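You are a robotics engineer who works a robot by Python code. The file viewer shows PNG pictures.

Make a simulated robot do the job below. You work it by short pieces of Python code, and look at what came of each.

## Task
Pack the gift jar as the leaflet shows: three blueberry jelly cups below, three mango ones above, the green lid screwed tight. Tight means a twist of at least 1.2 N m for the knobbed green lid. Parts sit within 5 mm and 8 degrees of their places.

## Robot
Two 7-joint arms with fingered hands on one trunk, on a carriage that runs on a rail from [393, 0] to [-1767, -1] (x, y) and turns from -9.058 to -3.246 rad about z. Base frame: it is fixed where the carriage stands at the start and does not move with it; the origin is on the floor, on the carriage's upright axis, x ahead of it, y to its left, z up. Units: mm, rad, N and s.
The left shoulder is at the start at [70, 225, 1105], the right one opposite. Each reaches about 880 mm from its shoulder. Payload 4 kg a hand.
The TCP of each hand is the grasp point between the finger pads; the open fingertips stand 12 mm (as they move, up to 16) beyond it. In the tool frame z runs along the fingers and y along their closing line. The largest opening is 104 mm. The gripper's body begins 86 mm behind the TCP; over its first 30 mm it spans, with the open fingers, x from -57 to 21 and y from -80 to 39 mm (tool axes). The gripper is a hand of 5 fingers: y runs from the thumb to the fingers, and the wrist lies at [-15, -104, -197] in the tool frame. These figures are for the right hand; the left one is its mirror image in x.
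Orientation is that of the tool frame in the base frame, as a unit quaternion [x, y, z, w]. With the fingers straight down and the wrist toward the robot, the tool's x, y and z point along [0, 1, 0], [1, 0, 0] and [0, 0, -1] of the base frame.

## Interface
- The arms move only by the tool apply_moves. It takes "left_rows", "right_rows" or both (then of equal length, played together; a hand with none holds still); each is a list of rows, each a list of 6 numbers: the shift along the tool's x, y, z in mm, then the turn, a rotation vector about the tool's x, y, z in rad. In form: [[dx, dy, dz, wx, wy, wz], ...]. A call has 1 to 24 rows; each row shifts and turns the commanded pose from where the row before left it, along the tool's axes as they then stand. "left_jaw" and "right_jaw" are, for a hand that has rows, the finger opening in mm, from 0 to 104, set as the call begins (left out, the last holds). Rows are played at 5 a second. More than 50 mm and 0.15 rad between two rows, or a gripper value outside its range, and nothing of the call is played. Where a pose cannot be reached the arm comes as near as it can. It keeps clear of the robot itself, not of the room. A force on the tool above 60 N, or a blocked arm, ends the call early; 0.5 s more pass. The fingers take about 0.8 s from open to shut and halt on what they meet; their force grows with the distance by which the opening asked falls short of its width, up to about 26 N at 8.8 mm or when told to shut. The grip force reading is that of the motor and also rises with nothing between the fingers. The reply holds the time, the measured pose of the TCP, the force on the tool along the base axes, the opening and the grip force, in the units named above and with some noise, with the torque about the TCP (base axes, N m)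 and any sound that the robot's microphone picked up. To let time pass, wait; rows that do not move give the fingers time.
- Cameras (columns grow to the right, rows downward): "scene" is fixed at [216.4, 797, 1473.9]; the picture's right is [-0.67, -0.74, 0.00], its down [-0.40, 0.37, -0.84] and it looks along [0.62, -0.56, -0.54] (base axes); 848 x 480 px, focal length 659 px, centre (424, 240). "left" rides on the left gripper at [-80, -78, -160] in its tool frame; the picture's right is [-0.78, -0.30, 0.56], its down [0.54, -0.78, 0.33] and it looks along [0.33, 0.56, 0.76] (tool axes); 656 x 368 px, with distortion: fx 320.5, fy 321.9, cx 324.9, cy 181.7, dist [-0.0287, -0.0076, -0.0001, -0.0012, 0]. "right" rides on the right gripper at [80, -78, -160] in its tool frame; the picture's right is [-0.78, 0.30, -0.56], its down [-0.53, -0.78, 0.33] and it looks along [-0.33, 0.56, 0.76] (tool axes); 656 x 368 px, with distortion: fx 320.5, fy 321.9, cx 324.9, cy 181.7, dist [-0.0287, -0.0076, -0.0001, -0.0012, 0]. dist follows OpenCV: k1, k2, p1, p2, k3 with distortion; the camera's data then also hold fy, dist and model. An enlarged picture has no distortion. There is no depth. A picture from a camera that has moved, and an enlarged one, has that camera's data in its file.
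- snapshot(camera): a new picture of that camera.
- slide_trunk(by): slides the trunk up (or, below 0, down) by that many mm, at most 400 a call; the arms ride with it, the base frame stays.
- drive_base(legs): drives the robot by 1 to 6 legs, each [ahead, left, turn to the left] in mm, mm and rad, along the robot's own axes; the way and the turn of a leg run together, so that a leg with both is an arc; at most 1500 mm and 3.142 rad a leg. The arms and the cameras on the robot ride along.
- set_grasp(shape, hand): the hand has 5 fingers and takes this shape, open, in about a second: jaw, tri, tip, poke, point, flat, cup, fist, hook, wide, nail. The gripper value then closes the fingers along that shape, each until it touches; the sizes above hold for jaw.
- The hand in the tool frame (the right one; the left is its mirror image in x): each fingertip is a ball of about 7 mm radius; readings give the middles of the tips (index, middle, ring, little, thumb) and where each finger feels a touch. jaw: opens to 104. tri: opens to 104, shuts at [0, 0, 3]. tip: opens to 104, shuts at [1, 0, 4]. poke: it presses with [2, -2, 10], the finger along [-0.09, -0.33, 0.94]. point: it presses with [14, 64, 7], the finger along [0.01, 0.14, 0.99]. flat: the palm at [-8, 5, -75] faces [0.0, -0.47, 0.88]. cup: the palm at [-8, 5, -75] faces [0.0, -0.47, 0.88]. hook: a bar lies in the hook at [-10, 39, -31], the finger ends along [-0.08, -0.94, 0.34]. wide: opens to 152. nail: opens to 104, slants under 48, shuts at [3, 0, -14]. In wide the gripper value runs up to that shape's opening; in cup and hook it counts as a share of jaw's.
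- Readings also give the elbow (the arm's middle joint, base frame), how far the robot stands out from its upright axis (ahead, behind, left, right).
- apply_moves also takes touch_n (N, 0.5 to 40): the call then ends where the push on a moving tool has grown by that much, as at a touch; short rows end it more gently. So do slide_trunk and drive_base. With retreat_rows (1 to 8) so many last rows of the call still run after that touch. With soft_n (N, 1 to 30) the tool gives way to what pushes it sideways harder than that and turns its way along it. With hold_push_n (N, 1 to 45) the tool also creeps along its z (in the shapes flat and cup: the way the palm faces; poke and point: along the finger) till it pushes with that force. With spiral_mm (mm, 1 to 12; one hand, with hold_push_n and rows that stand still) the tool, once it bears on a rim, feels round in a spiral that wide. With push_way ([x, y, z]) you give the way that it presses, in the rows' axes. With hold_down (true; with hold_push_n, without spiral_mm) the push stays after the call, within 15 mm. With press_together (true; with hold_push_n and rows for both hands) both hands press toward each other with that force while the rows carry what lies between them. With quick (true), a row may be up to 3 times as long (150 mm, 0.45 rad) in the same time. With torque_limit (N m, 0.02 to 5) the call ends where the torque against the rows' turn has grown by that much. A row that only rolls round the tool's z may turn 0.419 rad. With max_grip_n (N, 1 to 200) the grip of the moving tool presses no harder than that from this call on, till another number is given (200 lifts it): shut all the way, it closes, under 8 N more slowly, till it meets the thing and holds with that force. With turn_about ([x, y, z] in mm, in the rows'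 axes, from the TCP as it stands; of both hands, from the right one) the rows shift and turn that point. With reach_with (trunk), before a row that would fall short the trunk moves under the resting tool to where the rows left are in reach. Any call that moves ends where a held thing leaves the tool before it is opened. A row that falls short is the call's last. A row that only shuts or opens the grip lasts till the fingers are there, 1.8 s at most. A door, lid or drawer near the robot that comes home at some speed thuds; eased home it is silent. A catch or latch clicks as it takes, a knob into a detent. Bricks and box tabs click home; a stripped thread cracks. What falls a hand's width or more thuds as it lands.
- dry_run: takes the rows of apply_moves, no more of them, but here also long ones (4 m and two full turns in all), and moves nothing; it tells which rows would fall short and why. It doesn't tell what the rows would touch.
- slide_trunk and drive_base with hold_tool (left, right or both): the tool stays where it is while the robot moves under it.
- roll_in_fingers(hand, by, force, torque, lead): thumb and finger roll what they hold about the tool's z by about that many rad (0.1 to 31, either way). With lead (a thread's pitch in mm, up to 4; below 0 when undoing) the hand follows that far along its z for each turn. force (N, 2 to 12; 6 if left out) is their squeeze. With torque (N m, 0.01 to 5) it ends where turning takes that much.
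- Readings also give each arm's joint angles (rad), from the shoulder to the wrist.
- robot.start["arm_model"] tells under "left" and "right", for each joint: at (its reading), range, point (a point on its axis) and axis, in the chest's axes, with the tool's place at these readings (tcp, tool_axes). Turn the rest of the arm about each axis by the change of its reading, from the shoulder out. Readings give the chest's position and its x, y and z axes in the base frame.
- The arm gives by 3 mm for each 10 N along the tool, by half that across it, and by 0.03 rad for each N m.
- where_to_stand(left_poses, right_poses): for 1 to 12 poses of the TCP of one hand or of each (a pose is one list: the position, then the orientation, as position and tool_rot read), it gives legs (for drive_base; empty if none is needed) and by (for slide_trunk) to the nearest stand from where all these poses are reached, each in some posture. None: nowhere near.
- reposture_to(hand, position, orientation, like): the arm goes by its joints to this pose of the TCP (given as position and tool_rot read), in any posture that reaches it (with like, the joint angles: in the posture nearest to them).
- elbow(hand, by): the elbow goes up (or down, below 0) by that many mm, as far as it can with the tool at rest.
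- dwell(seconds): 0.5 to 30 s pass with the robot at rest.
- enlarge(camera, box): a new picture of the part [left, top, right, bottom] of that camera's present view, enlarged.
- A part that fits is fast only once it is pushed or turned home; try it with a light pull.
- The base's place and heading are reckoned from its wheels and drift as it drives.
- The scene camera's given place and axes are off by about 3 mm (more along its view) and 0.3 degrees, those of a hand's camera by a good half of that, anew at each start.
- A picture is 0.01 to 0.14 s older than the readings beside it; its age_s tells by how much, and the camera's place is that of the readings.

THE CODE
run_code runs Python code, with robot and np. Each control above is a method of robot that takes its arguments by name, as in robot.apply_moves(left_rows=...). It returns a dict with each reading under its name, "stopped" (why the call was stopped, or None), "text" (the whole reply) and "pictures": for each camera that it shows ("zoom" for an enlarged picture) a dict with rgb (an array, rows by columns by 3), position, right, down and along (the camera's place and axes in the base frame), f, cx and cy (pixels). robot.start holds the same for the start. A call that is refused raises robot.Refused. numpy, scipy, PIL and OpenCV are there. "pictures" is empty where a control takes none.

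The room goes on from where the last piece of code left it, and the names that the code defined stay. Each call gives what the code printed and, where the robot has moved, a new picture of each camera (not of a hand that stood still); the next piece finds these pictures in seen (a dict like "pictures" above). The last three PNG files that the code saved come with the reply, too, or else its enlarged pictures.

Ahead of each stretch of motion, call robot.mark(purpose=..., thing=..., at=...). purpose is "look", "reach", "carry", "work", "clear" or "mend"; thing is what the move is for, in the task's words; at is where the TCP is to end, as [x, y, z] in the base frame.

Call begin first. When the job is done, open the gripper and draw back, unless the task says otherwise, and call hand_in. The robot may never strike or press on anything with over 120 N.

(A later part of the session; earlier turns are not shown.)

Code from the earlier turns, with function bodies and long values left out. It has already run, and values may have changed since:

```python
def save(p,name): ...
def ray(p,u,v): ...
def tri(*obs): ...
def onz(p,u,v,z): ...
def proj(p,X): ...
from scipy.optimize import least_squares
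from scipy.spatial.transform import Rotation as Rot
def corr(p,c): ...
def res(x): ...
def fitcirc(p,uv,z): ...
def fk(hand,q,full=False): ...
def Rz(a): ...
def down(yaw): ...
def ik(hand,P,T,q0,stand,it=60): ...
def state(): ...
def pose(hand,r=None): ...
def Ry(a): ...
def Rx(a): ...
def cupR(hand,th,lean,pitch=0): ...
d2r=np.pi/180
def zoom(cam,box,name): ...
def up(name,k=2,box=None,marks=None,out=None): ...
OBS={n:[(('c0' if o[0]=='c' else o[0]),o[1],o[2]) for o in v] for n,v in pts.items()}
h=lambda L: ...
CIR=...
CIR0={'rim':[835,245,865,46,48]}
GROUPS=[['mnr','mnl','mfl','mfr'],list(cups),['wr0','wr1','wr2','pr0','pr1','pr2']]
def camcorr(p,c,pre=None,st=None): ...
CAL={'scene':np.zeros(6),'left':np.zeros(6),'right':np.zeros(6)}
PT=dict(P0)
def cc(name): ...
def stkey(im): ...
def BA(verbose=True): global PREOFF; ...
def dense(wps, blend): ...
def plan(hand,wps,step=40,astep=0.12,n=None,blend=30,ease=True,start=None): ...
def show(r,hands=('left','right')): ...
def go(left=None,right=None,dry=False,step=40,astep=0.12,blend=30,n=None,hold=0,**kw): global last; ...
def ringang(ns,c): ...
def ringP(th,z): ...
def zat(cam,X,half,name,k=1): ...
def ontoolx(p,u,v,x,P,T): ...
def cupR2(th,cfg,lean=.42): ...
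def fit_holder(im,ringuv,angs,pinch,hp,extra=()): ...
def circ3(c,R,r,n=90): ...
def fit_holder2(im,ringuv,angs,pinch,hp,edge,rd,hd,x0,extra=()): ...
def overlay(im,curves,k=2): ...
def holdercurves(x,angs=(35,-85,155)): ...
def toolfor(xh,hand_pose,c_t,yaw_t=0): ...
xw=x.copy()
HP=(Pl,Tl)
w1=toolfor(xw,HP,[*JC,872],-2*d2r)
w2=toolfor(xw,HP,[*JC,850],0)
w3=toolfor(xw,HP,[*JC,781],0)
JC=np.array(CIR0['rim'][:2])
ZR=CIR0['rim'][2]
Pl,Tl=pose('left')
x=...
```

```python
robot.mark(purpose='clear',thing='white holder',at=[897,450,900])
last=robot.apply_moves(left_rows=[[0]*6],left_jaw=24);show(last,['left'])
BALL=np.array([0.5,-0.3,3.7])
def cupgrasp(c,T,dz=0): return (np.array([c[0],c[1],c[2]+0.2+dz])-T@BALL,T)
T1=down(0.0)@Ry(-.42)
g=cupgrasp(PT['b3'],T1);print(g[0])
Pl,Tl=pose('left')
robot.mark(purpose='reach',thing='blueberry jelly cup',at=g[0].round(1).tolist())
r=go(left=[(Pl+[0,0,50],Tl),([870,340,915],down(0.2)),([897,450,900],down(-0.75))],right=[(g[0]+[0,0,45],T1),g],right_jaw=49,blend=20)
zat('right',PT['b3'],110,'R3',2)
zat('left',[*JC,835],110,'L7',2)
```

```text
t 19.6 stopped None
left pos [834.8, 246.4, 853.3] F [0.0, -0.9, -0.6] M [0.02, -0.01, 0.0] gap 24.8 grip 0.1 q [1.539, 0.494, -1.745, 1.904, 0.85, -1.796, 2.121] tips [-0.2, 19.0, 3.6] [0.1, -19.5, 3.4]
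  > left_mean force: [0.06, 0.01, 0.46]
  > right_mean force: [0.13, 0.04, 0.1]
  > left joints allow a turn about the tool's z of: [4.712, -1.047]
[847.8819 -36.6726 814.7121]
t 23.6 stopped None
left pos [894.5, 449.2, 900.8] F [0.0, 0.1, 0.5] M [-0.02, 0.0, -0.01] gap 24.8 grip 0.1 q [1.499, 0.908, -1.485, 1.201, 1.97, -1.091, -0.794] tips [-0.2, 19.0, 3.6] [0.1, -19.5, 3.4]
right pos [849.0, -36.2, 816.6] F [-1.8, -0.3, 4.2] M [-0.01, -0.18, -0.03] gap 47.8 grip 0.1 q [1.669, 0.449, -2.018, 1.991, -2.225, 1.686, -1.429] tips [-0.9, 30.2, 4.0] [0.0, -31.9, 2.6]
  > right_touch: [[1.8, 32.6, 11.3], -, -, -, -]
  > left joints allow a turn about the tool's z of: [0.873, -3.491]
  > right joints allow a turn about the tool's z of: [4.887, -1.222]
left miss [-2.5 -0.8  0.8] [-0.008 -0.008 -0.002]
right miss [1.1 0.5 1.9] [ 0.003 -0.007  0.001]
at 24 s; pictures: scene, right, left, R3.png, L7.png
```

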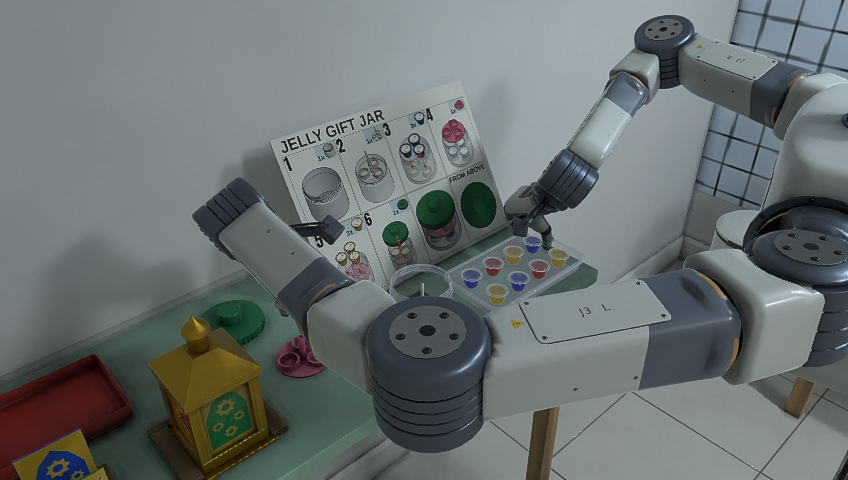

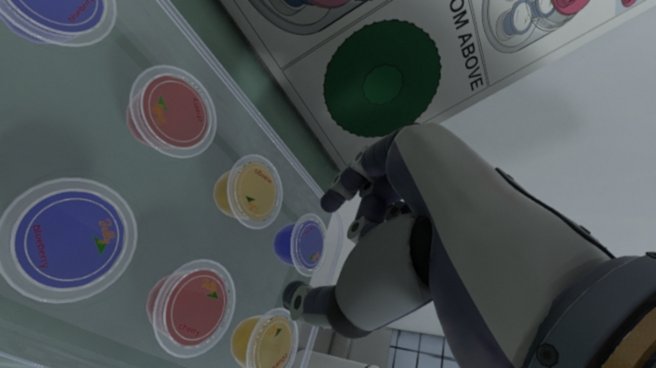

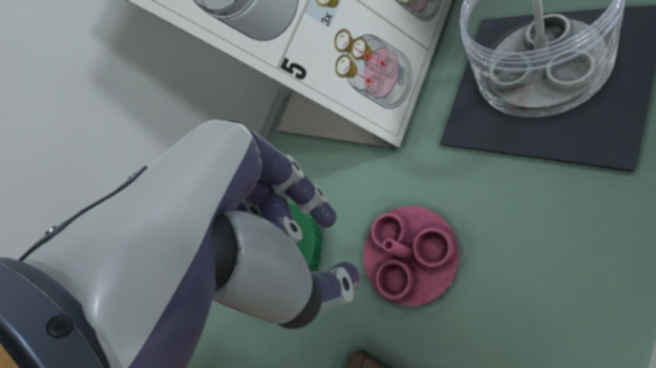

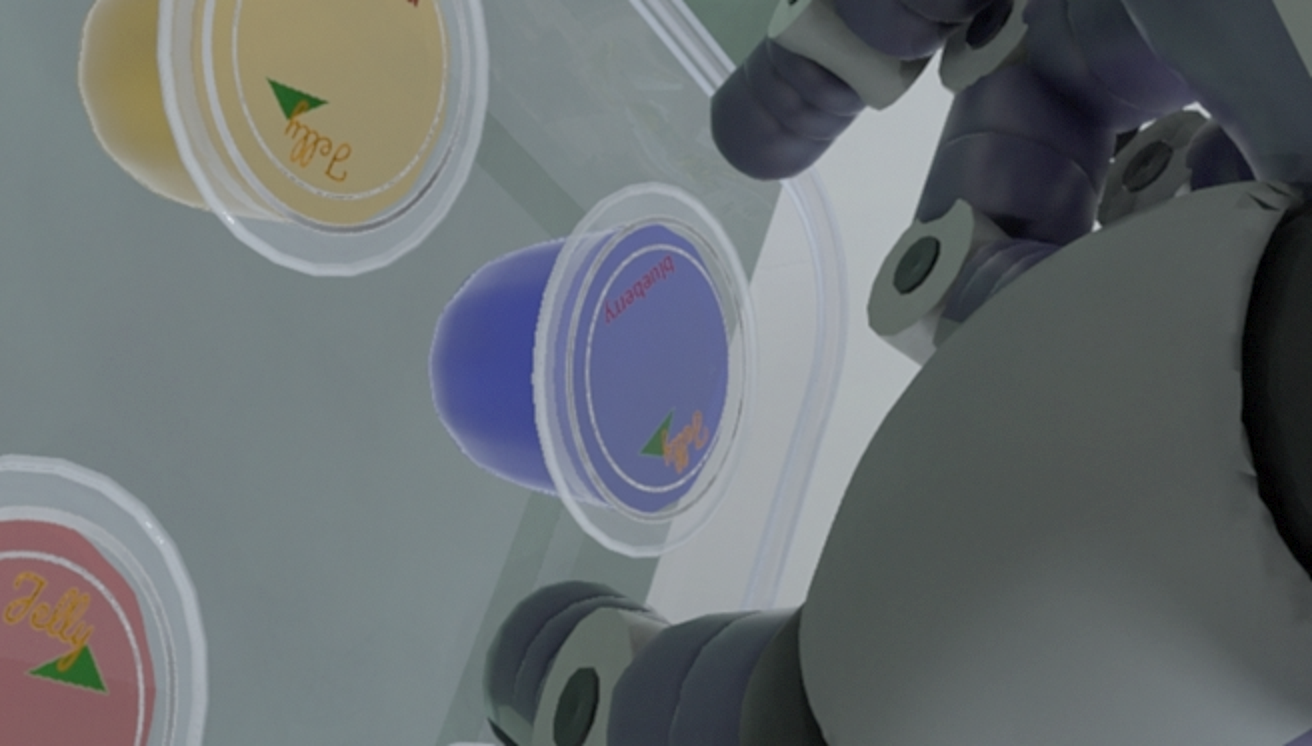

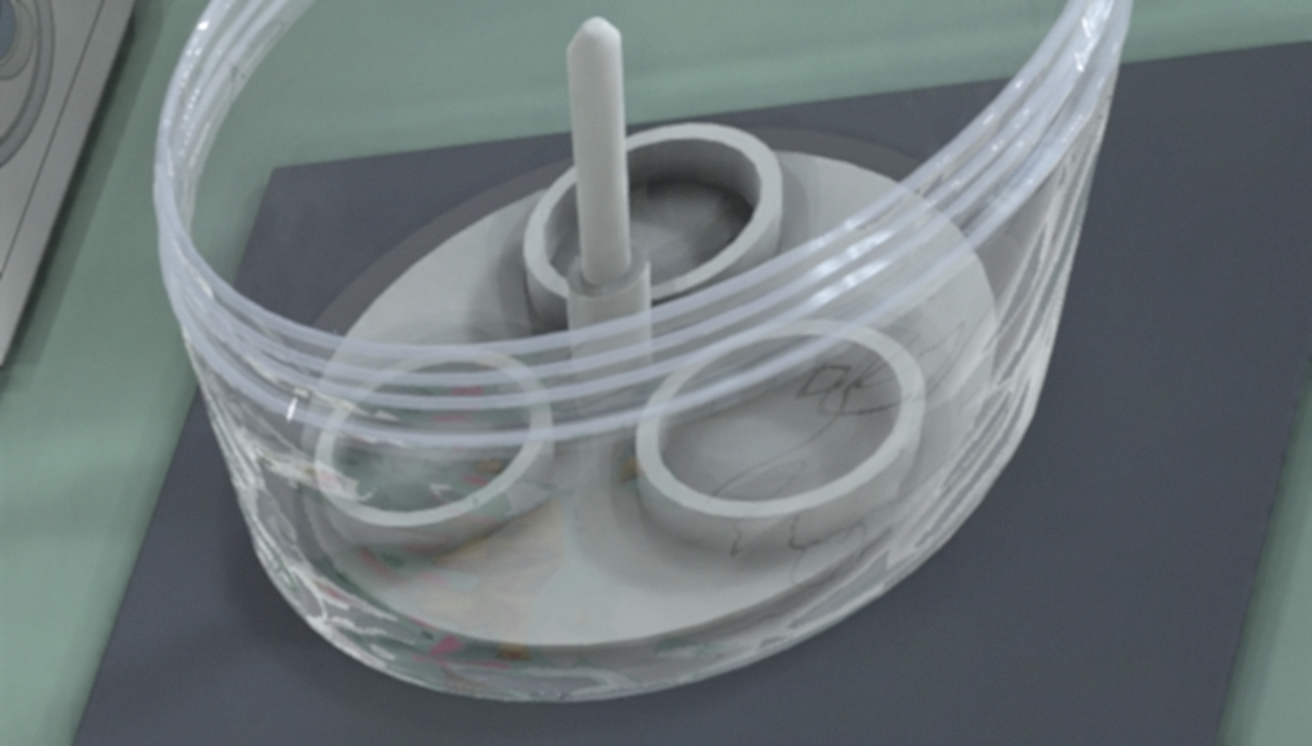

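```python
OBS['b3']+=[('R3',329,184)]
OBS['mfr']+=[('L7',136.5,84)]
OBS['sp']=[('L7',298.5,10.5)]
zat('scene',[*JC,860],40,'S7')
print(fitcirc(cc('R3'),h([(645,182),(643,556),(532,375),(758,360),(570,228),(568,515),(722,222),(725,490)]),PT['b3'][2]),PT['b3'])
for uv in h([(433,437),(781,418),(653,214)]): print(onz(cc('L7'),*uv,799).round(1))
print(onz(cc('L7'),298.5,10.5,861))
```

```text
(array([847.9, -37.1]), np.float64(19.1), np.float64(0.49)) [847.5819 -37.7248 810.9298]
[857.7 260.9 799. ]
[814.9 259.3 799. ]
[837.8 222.9 799. ]
[837.259  247.0065 861.    ]
at 24 s; pictures: S7.png
```

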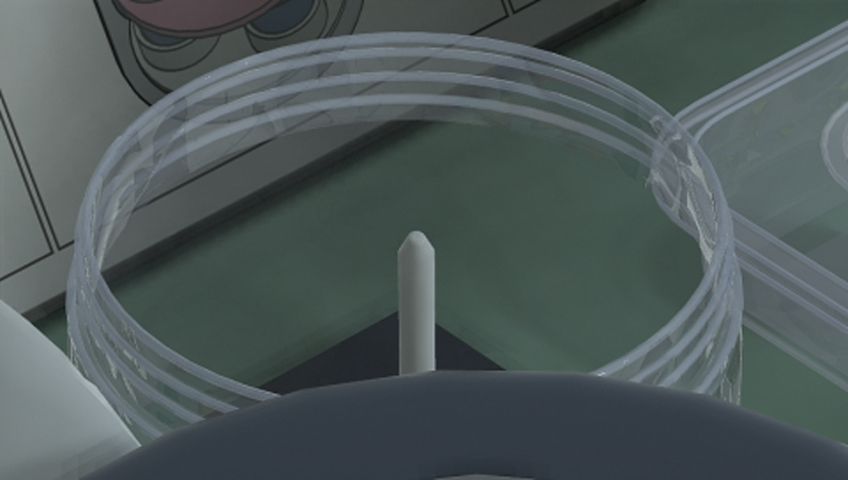

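```python
OBS['sp']+=[('S7',416,233)]
OBS['ra']=[('L7',216.5,218.5),('L6w',353,132)];OBS['rb']=[('L7',390.5,209),('L6w',304,232)];OBS['rc']=[('L7',326.5,107),('L6w',410,225.5)]
GROUPS.append(['ra','rb','rc'])
CIR['rim']+=[('S7',2,[(400,38),(300,47),(200,78),(130,131),(500,45),(600,75),(680,126),(700,312),(640,360),(130,325),(200,372)]),
 ('L7',2,h([(460,352),(600,336),(700,305),(800,259),(900,194),(1000,104),(1060,22),(350,342),(260,311)])),
 ('L2j',2,h([(380,447),(500,431),(600,394),(700,332),(800,240)])),('L6w',2,h([(789,230),(775,150),(777,350),(733,440),(667,525),(520,12),(460,45)]))]
CIR['rim']=[c for c in CIR['rim'] if not(c[0]=='L6w' and c[1]==0)]
CIR0['rim']=np.r_[CIR0['rim'][:5],46.7]
BA()
```

```text
cost 99.4590332626223 {'scene': array([ 0.4055,  0.8282,  2.0416,  0.0039, -0.0077,  0.0004]), 'left': array([ 0.157 ,  0.6692,  2.8444, -0.0008, -0.001 ,  0.0001]), 'right': array([-0.7086, -0.4549, -0.1847, -0.0007, -0.0003,  0.0005])} pre [-0.342   0.299  -0.0017]
('mfr', 'R1c', array([ 0.8, -0.1]))
('mfr', 'L2j', array([ 0.8, -0.1]))
('mfr', 'L6w', array([-1.2, -0.3]))
('mfr', 'L7', array([0.1, 0.8]))
('wt', 'g', array([-0.1, -1. ]))
('kn', 'g', array([-0.2, -1. ]))
('wr1', 'g', array([0.8, 0.6]))
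('wr1', 'L1w', array([ 0.8, -0.1]))
('pr0', 'g', array([-0.8, -0.7]))
('pr1', 'L1p', array([1.1, 0.7]))
('pr2', 'g', array([ 0.1, -0.7]))
('lf', 'd', array([-0.3, -0.8]))
('lf', 'h', array([-0.2,  1.3]))
('lf', 'g', array([0.2, 0.8]))
('lf', 'L1p', array([ 0.7, -0.1]))
('m1', 'f', array([-1. ,  0.4]))
('rim', 'L1jar2', 0, array([-0.1,  0.7,  1.3,  1.1, -0.5, -0.5, -0.8]))
('rim', 'L1jar2', 1, array([ 0.2,  0.3, -0.4, -1.1,  0.2,  0. ,  0.1]))
('rim', 'j', 0, array([-0.7, -1.2, -2.2,  0.5,  0.2]))
('rim', 'j', 1, array([ 0.7,  0.2, -1.4,  1. ,  0.3]))
('rim', 'L2j', 0, array([-0.5, -0.1,  0. ,  0. ,  0.4,  0.3, -0.2]))
('rim', 'L2j', 1, array([-0.3, -1.1,  0.4]))
('rim', 'L5w', 0, array([-0.2, -0.2, -0.3,  0.7,  1. ,  0.7]))
('rim', 'S7', 2, array([-0.6,  0.5,  1.7,  1.4, -0.9, -1.3, -1.4,  0. , -0. ,  1.5,  1. ]))
('rim', 'L7', 2, array([ 0.7,  1. ,  0.7,  0.3, -0.4, -1.1, -1.7,  0.6,  0.8]))
('rim', 'L2j', 2, array([-0.5,  0. ,  0.2, -0. ,  0.2]))
('rim', 'L6w', 2, array([-0.6, -0.5, -0.2, -0.9, -0.9,  0.8, -0.4]))
('tool', 'R2h', array([-0.6, -0.3]))
('tool', 'S2h', array([0.1, 1.1]))
('tool', 'L2w', array([-1.2,  1.2]))
{'mnr': [763.7, 190.7, 782.5], 'mnl': [763.0, 329.4, 782.9], 'mfl': [901.8, 330.2, 782.7], 'mfr': [902.3, 190.6, 782.9], 'wt': [783.8, 398.3, 855.0], 'pt': [896.7, 435.6, 824.1], 'kn': [1035.5, 480.4, 814.8], 'wr0': [781.9, 423.3, 793.2], 'wr1': [763.9, 384.3, 793.1], 'wr2': [806.5, 388.1, 793.1], 'pr0': [897.2, 460.0, 793.1], 'pr1': [875.2, 423.9, 793.3], 'pr2': [918.1, 422.8, 793.2], 'lf': [940.7, 340.1, 786.1], 'b1': [848.6, 123.1, 811.0], 'r1': [848.5, 69.4, 811.0], 'm2': [847.9, 15.4, 811.1], 'b3': [847.8, -38.2, 811.1], 'm1': [788.3, 123.5, 811.2], 'b2': [788.6, 69.4, 811.1], 'r2': [788.4, 15.4, 811.1], 'm3': [788.1, -38.2, 811.1], 'sp': [835.8,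 247.6, 862.8], 'ra': [857.2, 258.9, 798.2], 'rb': [814.1, 257.2, 798.2], 'rc': [837.2, 220.6, 798.2]}
{'rim': array([836.7982, 246.7561, 864.2138,  45.9087,  47.5832,  46.8642])}
at 24 s; pictures: none, as the robot has not moved
```

```python
for n in('ra','rb','rc'): del OBS[n],PT[n]
GROUPS.pop()
last=robot.apply_moves(right_rows=[[0]*6],right_jaw=0,max_grip_n=6);show(last,['right'])
zat('right',PT['b3'],110,'R4',2)
```

```text
t 25.2 stopped None
right pos [848.9, -36.4, 814.4] F [-0.3, -0.1, 0.4] M [0.0, 0.0, 0.03] gap 28.3 grip 5.1 q [1.665, 0.449, -2.019, 1.99, -2.222, 1.682, -1.433] tips [1.0, 16.1, 2.8] [0.7, -15.6, 0.8]
  > left_mean force: [-0.08, 0.05, -0.01]
  > right_mean force: [0.18, 0.1, 2.6]
  > right joints allow a turn about the tool's z of: [4.887, -1.222]
at 25 s; pictures: scene, right, R4.png
```

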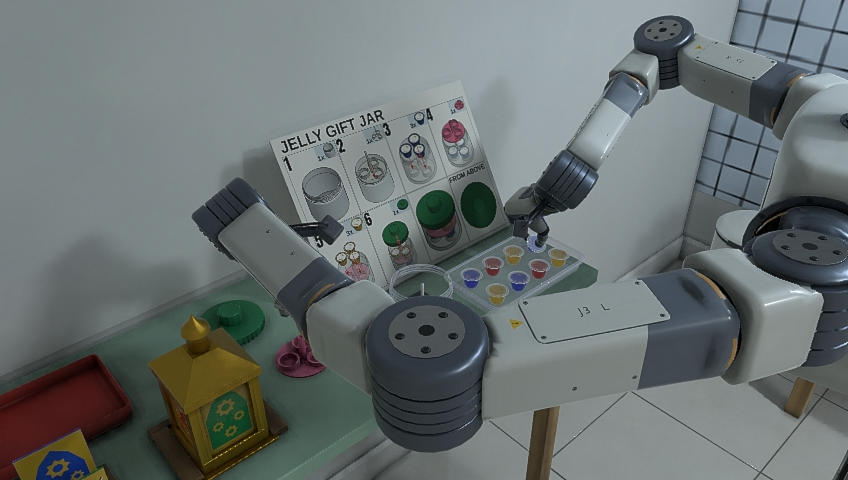

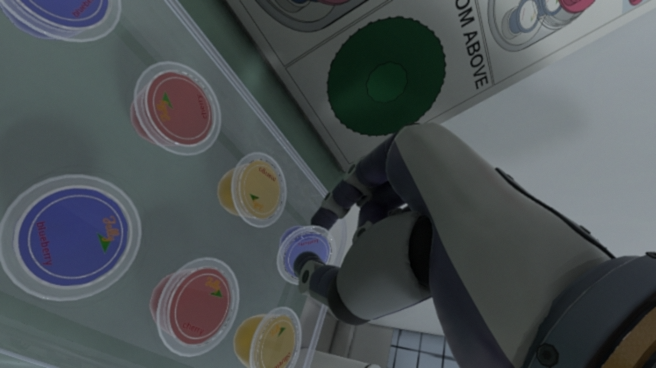

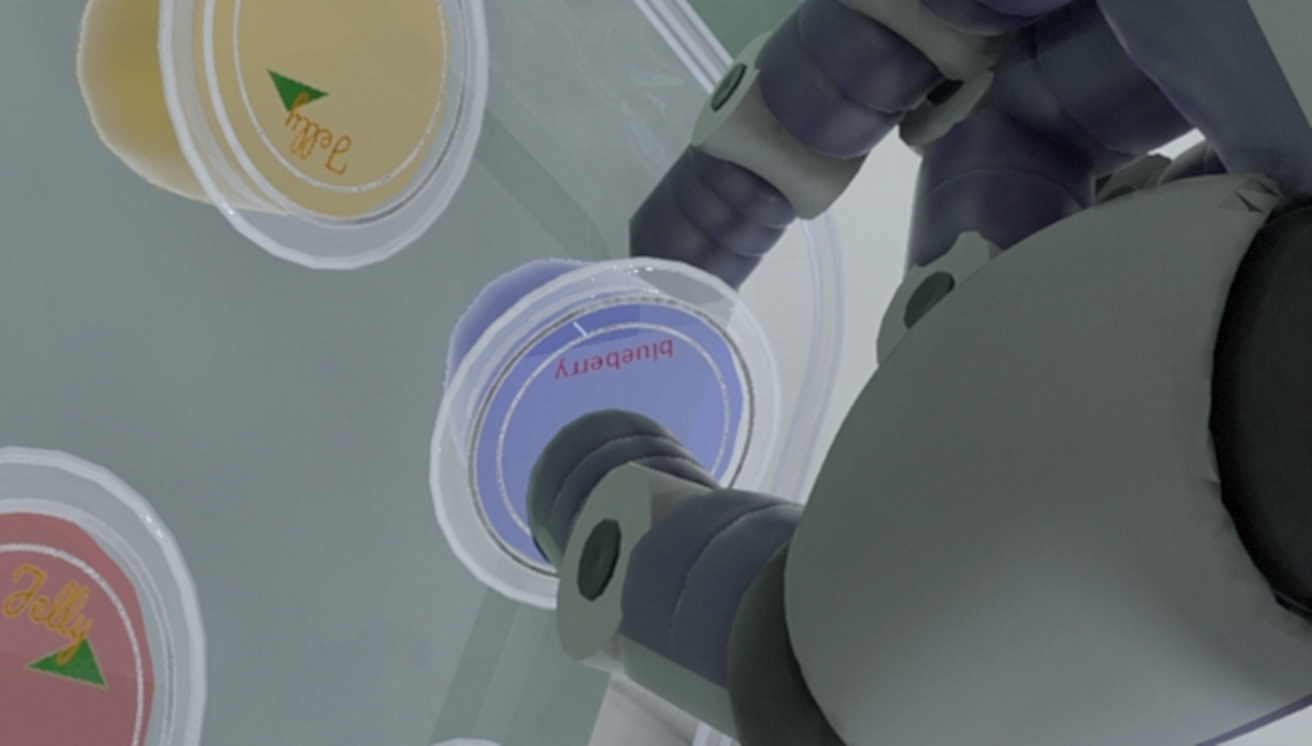

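```python
zat('right',PT['b3'],110,'R5',2)
zat('scene',PT['b3'],35,'S5')
```

```text
at 25 s; pictures: R5.png, S5.png
```

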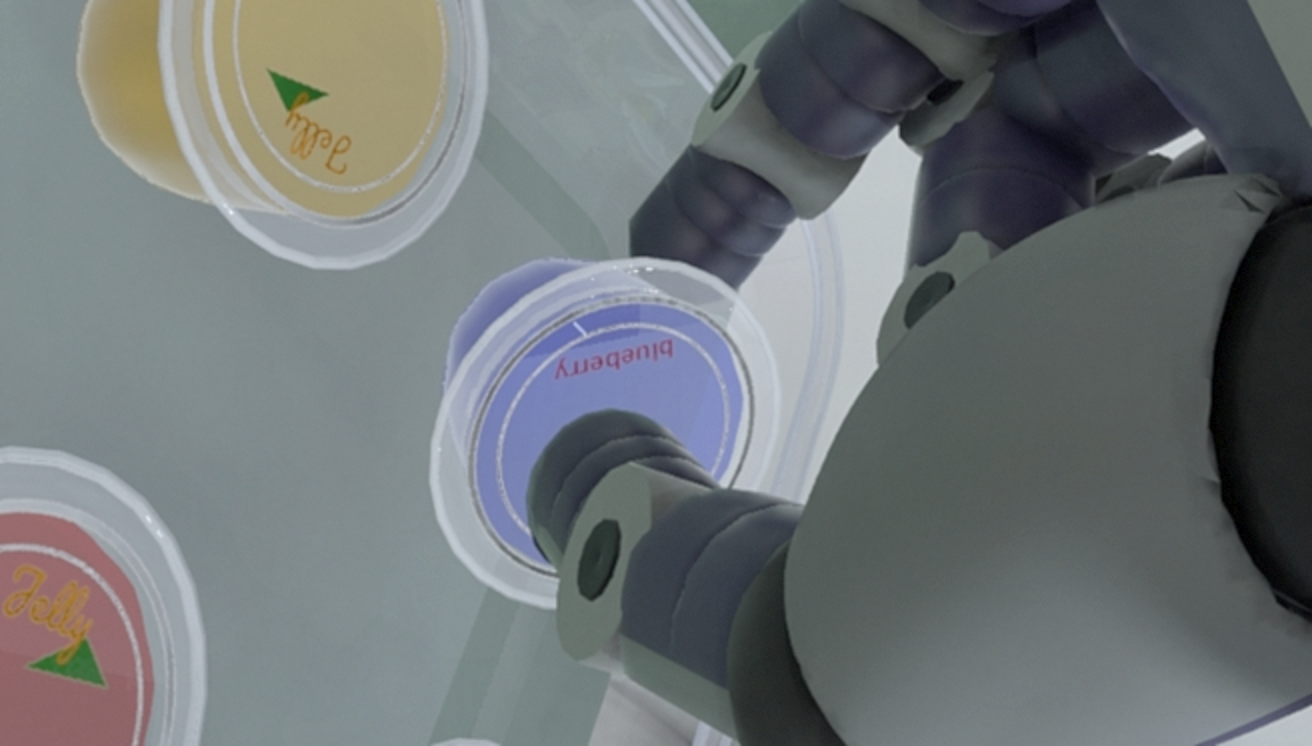

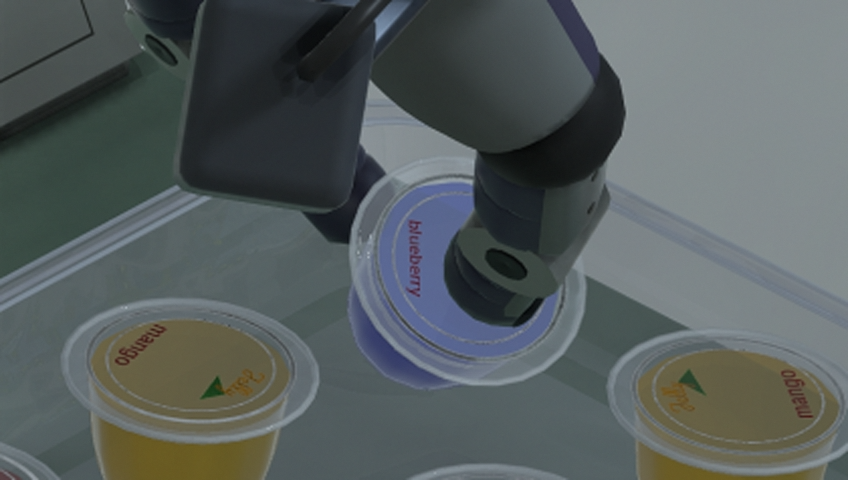

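```python
last=robot.dwell(seconds=0.5);show(last,['right'])
zat('right',PT['b3'],110,'R6',2)
def fit_disc(views,c0,r=19.3,n0=(0,0)):
    def RR(x): return Rot.from_rotvec([x[3],x[4],0]).as_matrix()
    def f(x):
        R=RR(x);res_=[]
        for im,uv in views:
            p=cc(im) if isinstance(im,str) else im
            C=proj(p,circ3(x[:3],R,r,720));sc_=np.linalg.norm(x[:3]-p['position'])/p['f']
            for q in uv:
                i=np.argmin(np.linalg.norm(C-q,axis=1));t=C[(i+1)%720]-C[i-1];t/=np.linalg.norm(t)
                res_.append(((q[0]-C[i][0])*t[1]-(q[1]-C[i][1])*t[0])*sc_)
        return res_
    s=least_squares(f,np.r_[c0,n0],diff_step=None,x_scale=[1,1,1,.03,.03]);return s.x,RR(s.x),np.abs(s.fun).max()
x,R,e=fit_disc([('R5',h([(645,258),(430,480),(780,405),(555,609),(500,315),(740,293),(470,572)])),('S5',[(445,156),(349,255),(585,285),(487,386),(380,180),(400,358),(560,358)])],[840,-38,810],n0=(0,-.6))
print(x,R[:,2],np.arccos(R[2,2])/d2r,e)
P,T=pose('right')
for i in(0,4): 
    W=P+T@np.array(last['right_fingertips'][i]);print(W.round(1),'in cup frame',(R.T@(W-x[:3])).round(1))
```

```text
t 26.0 stopped None
right pos [849.0, -36.4, 814.4] F [0.1, -0.3, 0.7] M [-0.01, -0.01, -0.01] gap 20.7 grip 4.6 q [1.665, 0.449, -2.019, 1.99, -2.224, 1.681, -1.431] tips [1.5, 14.2, 2.3] [-0.2, -14.2, 2.3]
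  > left_mean force: [0.09, -0.11, -0.18]
  > right_mean force: [0.03, -0.03, -0.13]
[840.6384 -39.346  808.0802  -0.1945  -0.5737] [-0.5393  0.1829  0.8221] 34.70932333455656 0.5206192214104277
[863.2 -35.9 811.7] in cup frame [21.1  3.9 -8.5]
[834.8 -37.5 812.3] in cup frame [-2.5  0.7  7. ]
at 26 s; pictures: scene, right, R6.png
```

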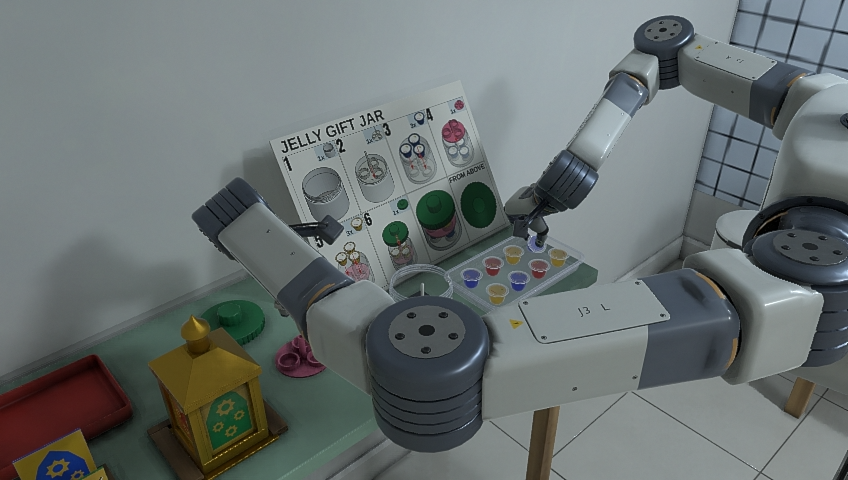

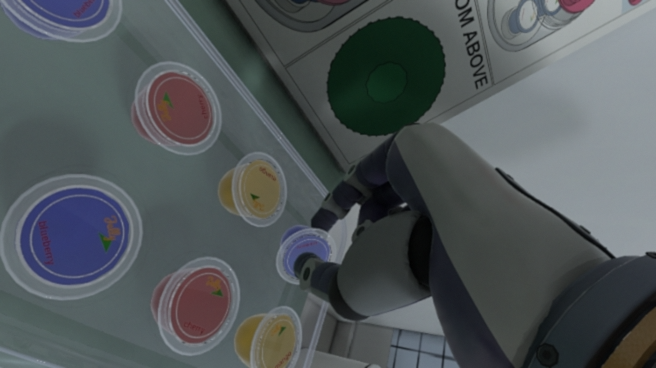

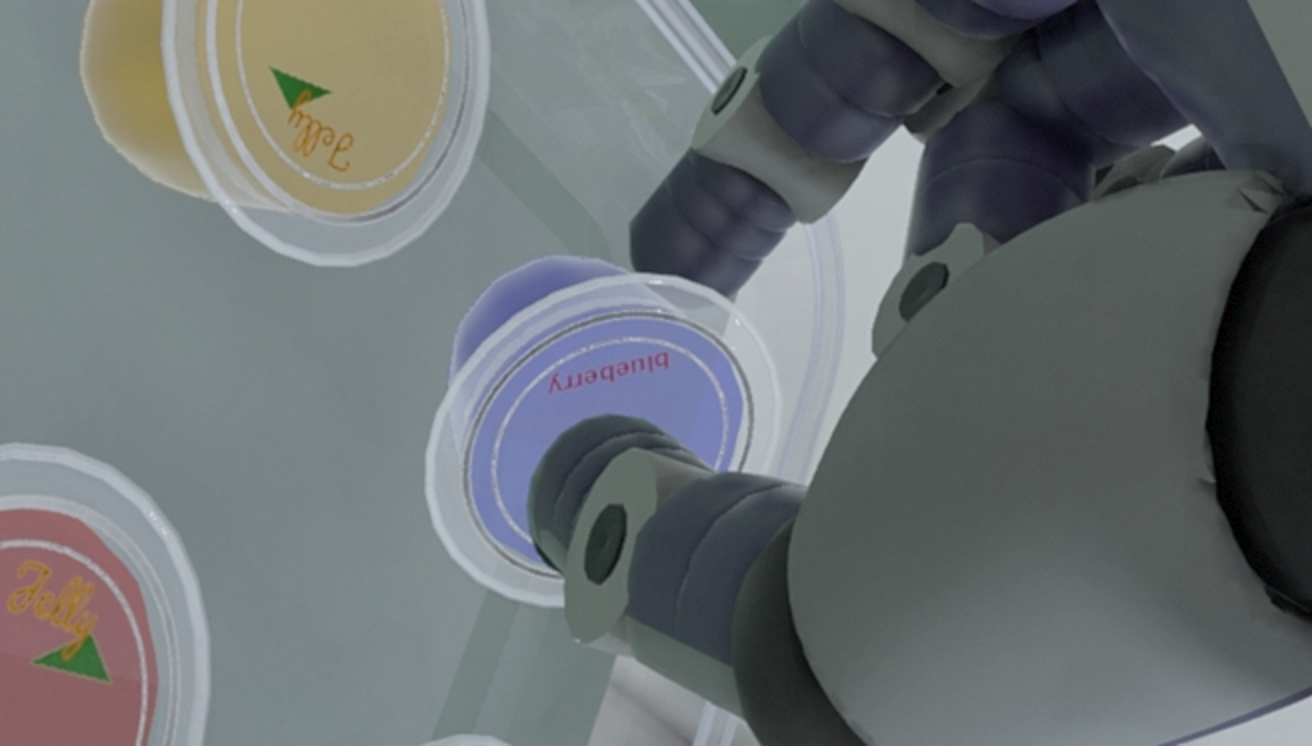

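```python
zat('scene',PT['b3'],35,'S6')
prof=np.array([(14.8,-1),(14.6,-5),(14.0,-11),(12.9,-16),(11.3,-20),(9.2,-23.5),(6.5,-26)])
def cupcurves(c,R=np.eye(3)): return [circ3(np.array(c),R,19.3,60)]+[circ3(np.array(c)+R[:,2]*z,R,r,40) for r,z in prof]
x3,R3_,e=fit_disc([('R3',h([(645,182),(643,556),(532,375),(758,360),(570,228),(568,515),(722,222),(725,490)]))],PT['b3']);print(x3,e)
overlay('R3',cupcurves(x3[:3],R3_))
```

```text
[849.513  -40.4413 808.479   -0.0055  -0.0258] 0.2609270680559756
at 26 s; pictures: S6.png, ov.png
```

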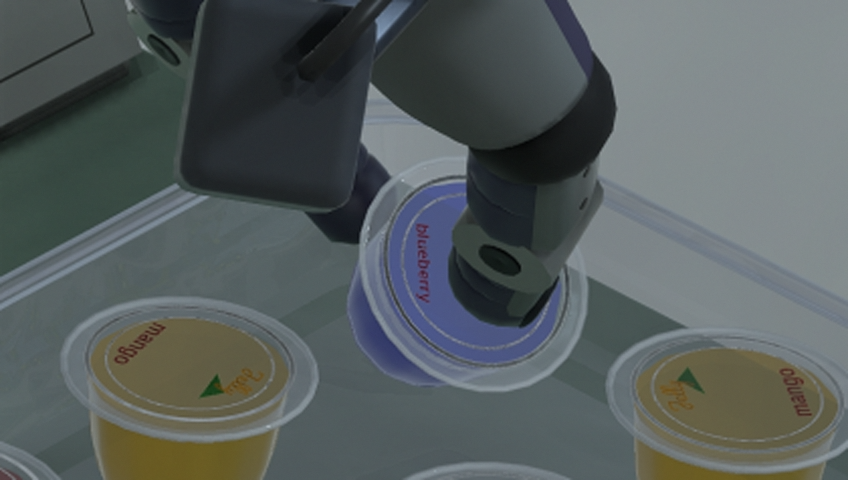

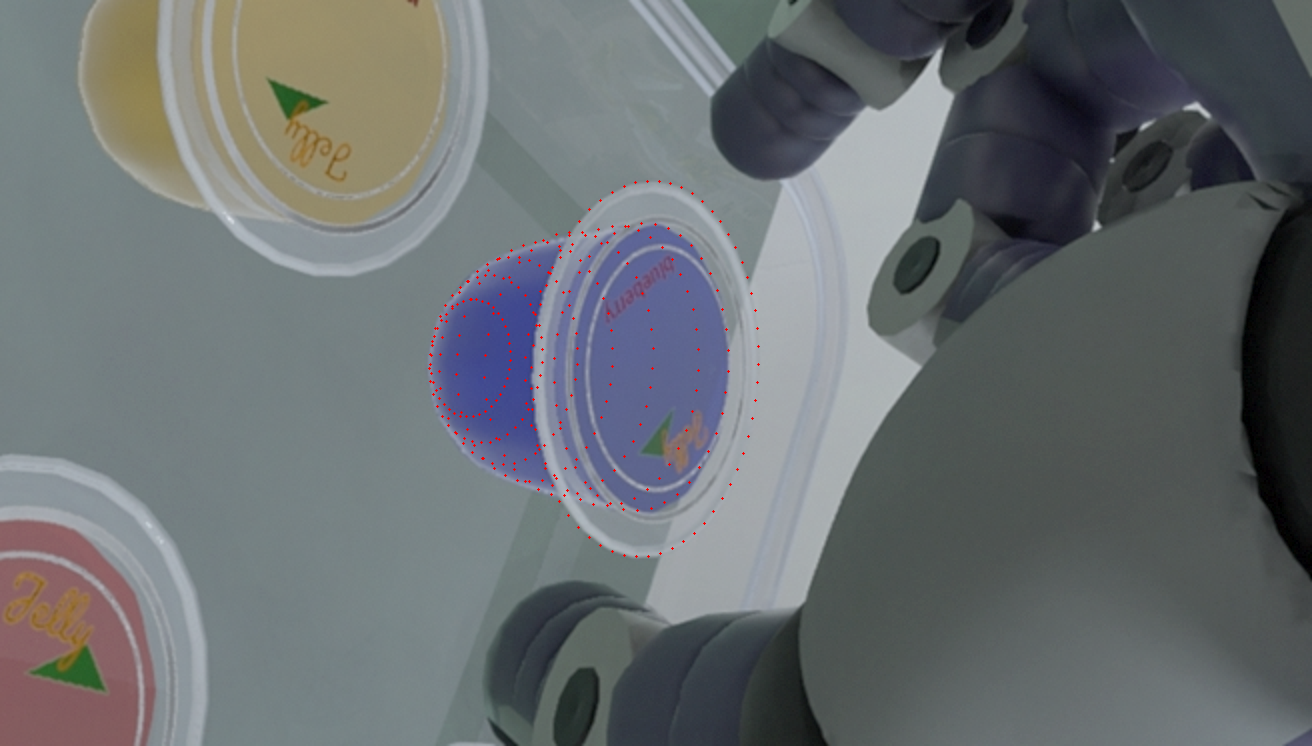

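```python
x,R,e=fit_disc([('R6',h([(645,273),(425,480),(780,420),(555,607),(500,330),(740,307),(465,570)])),('S6',[(455,157),(359,250),(588,290),(497,392),(390,180),(405,360),(565,362)])],[840,-38,810],r=19.0,n0=(0,-.6))
n=R[:,2];tilt=np.arccos(n[2]);print(x,n,tilt/d2r,e)
P,T=pose('right');TH=P+T@np.array(last['right_fingertips'][4]);IX=P+T@np.array(last['right_fingertips'][0])
print('thumb',R.T@(TH-x[:3]),'index',R.T@(IX-x[:3]))
u=np.array([n[0],n[1],0]);u/=np.linalg.norm(u)   # direction of lean
pr=np.vstack([prof,[(19,0)]])
def low(t): # lowest profile point for tilt t, in (u,z) from the lid centre
    q=np.c_[pr[:,0]*np.cos(t)+pr[:,1]*np.sin(t),-pr[:,0]*np.sin(t)+pr[:,1]*np.cos(t)];return q[np.argmin(q[:,1])],np.argmin(q[:,1])
print('lowest z',x[2]+low(tilt)[0][1],'upright bottom',811-26)
cu=0.;path=[];s0=(TH-x[:3])@(u*np.cos(tilt)-np.array([0,0,1])*np.sin(tilt));zf=x[2]+low(tilt)[0][1]
ts=np.linspace(tilt,0,81)
for a,b in zip(ts,ts[1:]):
    cu-=(-low(a)[0][1])*(a-b);cz=zf-low(b)[0][1]
    s=s0-7*(tilt-b)*0   # ball may also slide; keep the same lid point
    path.append((b/d2r,cu+s*np.cos(b)+7*np.sin(b),cz-s*np.sin(b)+7*np.cos(b),cu,cz))
for p in path[9::10]: print(np.round(p,1),(x[:3]*[1,1,0]+u*p[1]+[0,0,p[2]]).round(1))
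print('thumb now',TH)
```

```text
[840.0413 -40.1627 807.3909  -0.205   -0.6602] [-0.6089  0.189   0.7704] 39.60972592205924 0.43763581468408524
thumb [-0.955   1.3136  7.4979] index [21.2303  4.8149 -9.9665]
lowest z 783.2162576639975 upright bottom 785
[ 34.7   2.9 813.3  -2.1 808.3] [837.2 -39.3 813.3]
[ 29.7   0.3 814.5  -4.3 809. ] [839.8 -40.1 814.5]
[ 24.8  -2.5 815.4  -6.6 809.5] [842.4 -40.9 815.4]
[ 19.8  -5.3 816.   -8.9 809.9] [845.1 -41.7 816. ]
[ 14.9  -8.1 816.4 -11.2 810. ] [847.8 -42.6 816.4]
[  9.9 -11.  816.6 -13.5 809.9] [850.6 -43.4 816.6]
[  5.  -13.9 816.5 -15.8 809.7] [853.3 -44.3 816.5]
[  0.  -16.8 816.2 -18.1 809.2] [856.  -45.1 816.2]
thumb now [834.8063 -37.5204 812.3376]
at 26 s; pictures: none, as the robot has not moved
```

```python
tt=np.array([0,-18.3,3.0])
wp=[((x[:3]*[1,1,0]+u*p[1]+[0,0,p[2]+0.2])+np.array([0,1.0,0])-T@tt,T) for p in path[9::10]]
robot.mark(purpose='mend',thing='blueberry jelly cup',at=wp[-1][0].round(1).tolist())
rows=[];Pc=P
for w,_ in wp: rows.append([*(T.T@(w-Pc)).tolist(),0,0,0]);Pc=w
print(np.round(rows,1))
last=robot.apply_moves(right_rows=rows,right_jaw=22);show(last,['right'])
zat('right',PT['b3'],110,'R7',2);zat('scene',PT['b3'],35,'S7b')
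```

```text
[[-1.4  6.5 -1.5  0.   0.   0. ]
 [-1.2  2.5 -0.7  0.   0.   0. ]
 [-1.1  2.6 -0.5  0.   0.   0. ]
 [-1.   2.7 -0.3  0.   0.   0. ]
 [-0.9  2.7 -0.   0.   0.   0. ]
 [-0.8  2.8  0.2  0.   0.   0. ]
 [-0.8  2.8  0.4  0.   0.   0. ]
 [-0.6  2.7  0.6  0.   0.   0. ]]
t 28.1 stopped None
right pos [873.1, -42.4, 821.3] F [-2.1, 0.2, 2.5] M [0.02, 0.13, 0.0] gap 22.0 grip 0.0 q [1.682, 0.475, -2.018, 1.936, -2.222, 1.635, -1.503] tips [0.0, 18.0, 3.8] [-1.0, -20.3, 2.6]
  > right_touch: [-, -, -, -, [1.5, -24.2, 11.3]]
  > right joints allow a turn about the tool's z of: [4.887, -1.222]
at 28 s; pictures: scene, right, R7.png, S7b.png
```

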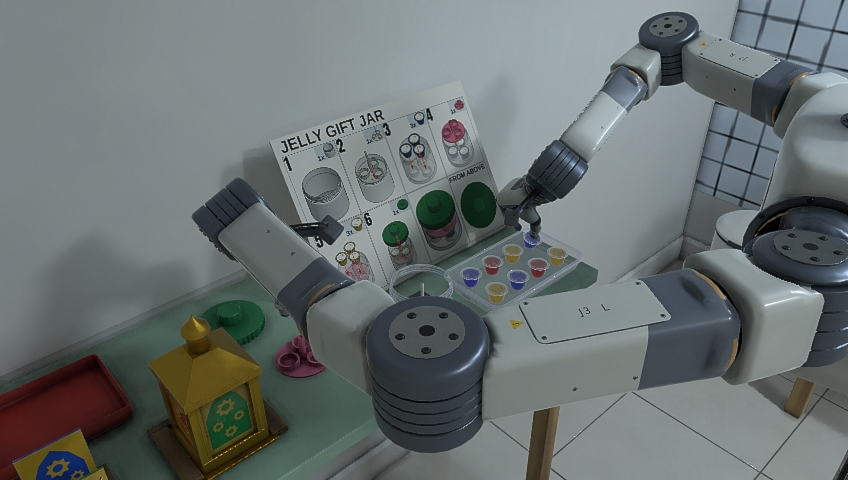

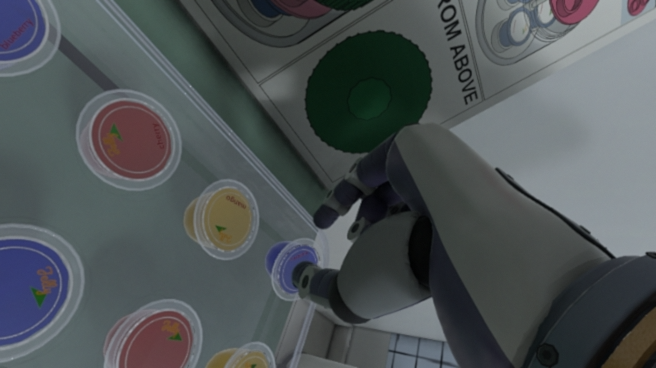

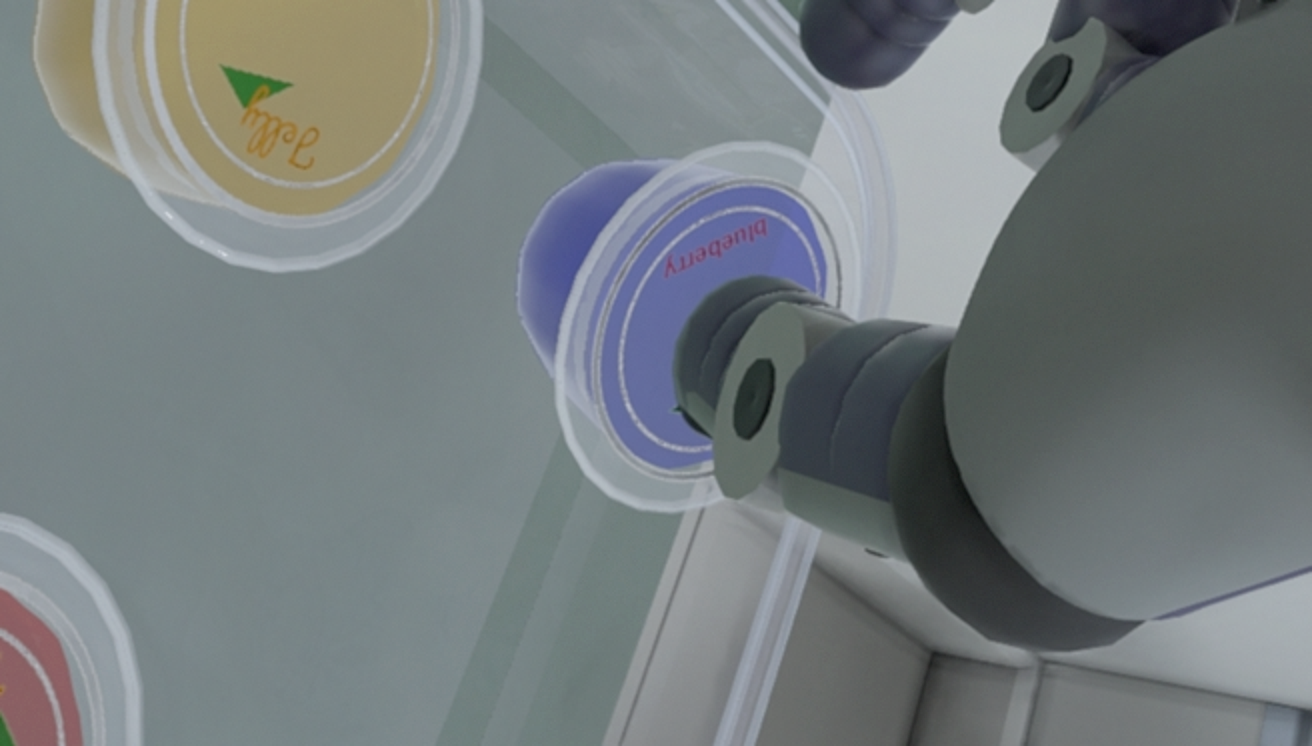

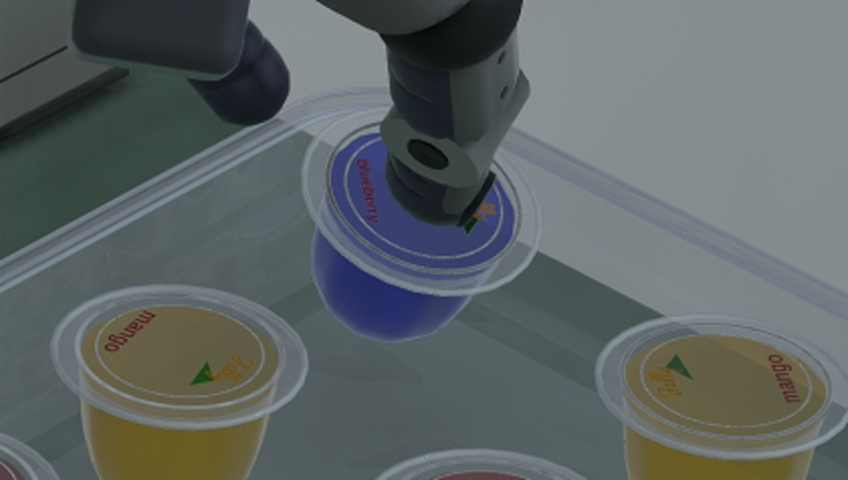

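```python
x,R,e=fit_disc([('R7',h([(760,141),(555,385),(675,512),(620,208),(575,455),(835,180),(690,153)])),('S7b',[(301,175),(544,225),(463,297),(330,240),(390,283),(520,277),(330,118)])],[850,-42,810],r=19.0,n0=(0,-.3))
n=R[:,2];tilt=np.arccos(n[2]);print(x,n,tilt/d2r,e)
P,T=pose('right');TH=P+T@np.array(last['right_fingertips'][4])
print('thumb',TH,R.T@(TH-x[:3]),'contact',R.T@(P+T@[1.5,-24.2,11.3]-x[:3]))
for im,uvs in(('S6',[(190,368),(735,392)]),('S7b',[(179,355),(728,379)])):
    print([onz(cc(im),*uv,811).round(1) for uv in uvs])
```

```text
[855.2833 -45.3571 811.3697  -0.0857  -0.3437] [-0.3365  0.0839  0.9379] 20.294146239121673 0.9936327413722034
thumb [852.8    -44.3651 819.3256] [0.3537 0.2845 8.381 ] contact [-6.3544 -0.2429  1.1787]
[array([848.6,  14.9, 811. ]), array([789.9, -39.9, 811. ])]
[array([852. ,  13.5, 811. ]), array([792.8, -41.9, 811. ])]
at 28 s; pictures: none, as the robot has not moved
```

```python
rows=[[*(T.T@np.array(d)).tolist(),0,0,0] for d in[(2,-.5,1.4),(2.5,-.6,1.0),(2,-.5,1.2),(0,0,4),(0,0,8)]]
last=robot.apply_moves(right_rows=rows,right_jaw=22);show(last,['right'])
zat('right',[860,-45,805],150,'R8',2);zat('scene',[855,-40,805],45,'S8')
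```

```text
t 29.9 stopped None
right pos [880.3, -46.0, 835.2] F [-0.7, 0.1, -0.6] M [0.01, 0.0, -0.03] gap 21.8 grip 0.1 q [1.71, 0.487, -2.005, 1.934, -2.203, 1.635, -1.532] tips [0.0, 18.0, 3.8] [0.4, -18.6, 3.8]
  > right joints allow a turn about the tool's z of: [4.887, -1.047]
at 30 s; pictures: scene, right, R8.png, S8.png
```

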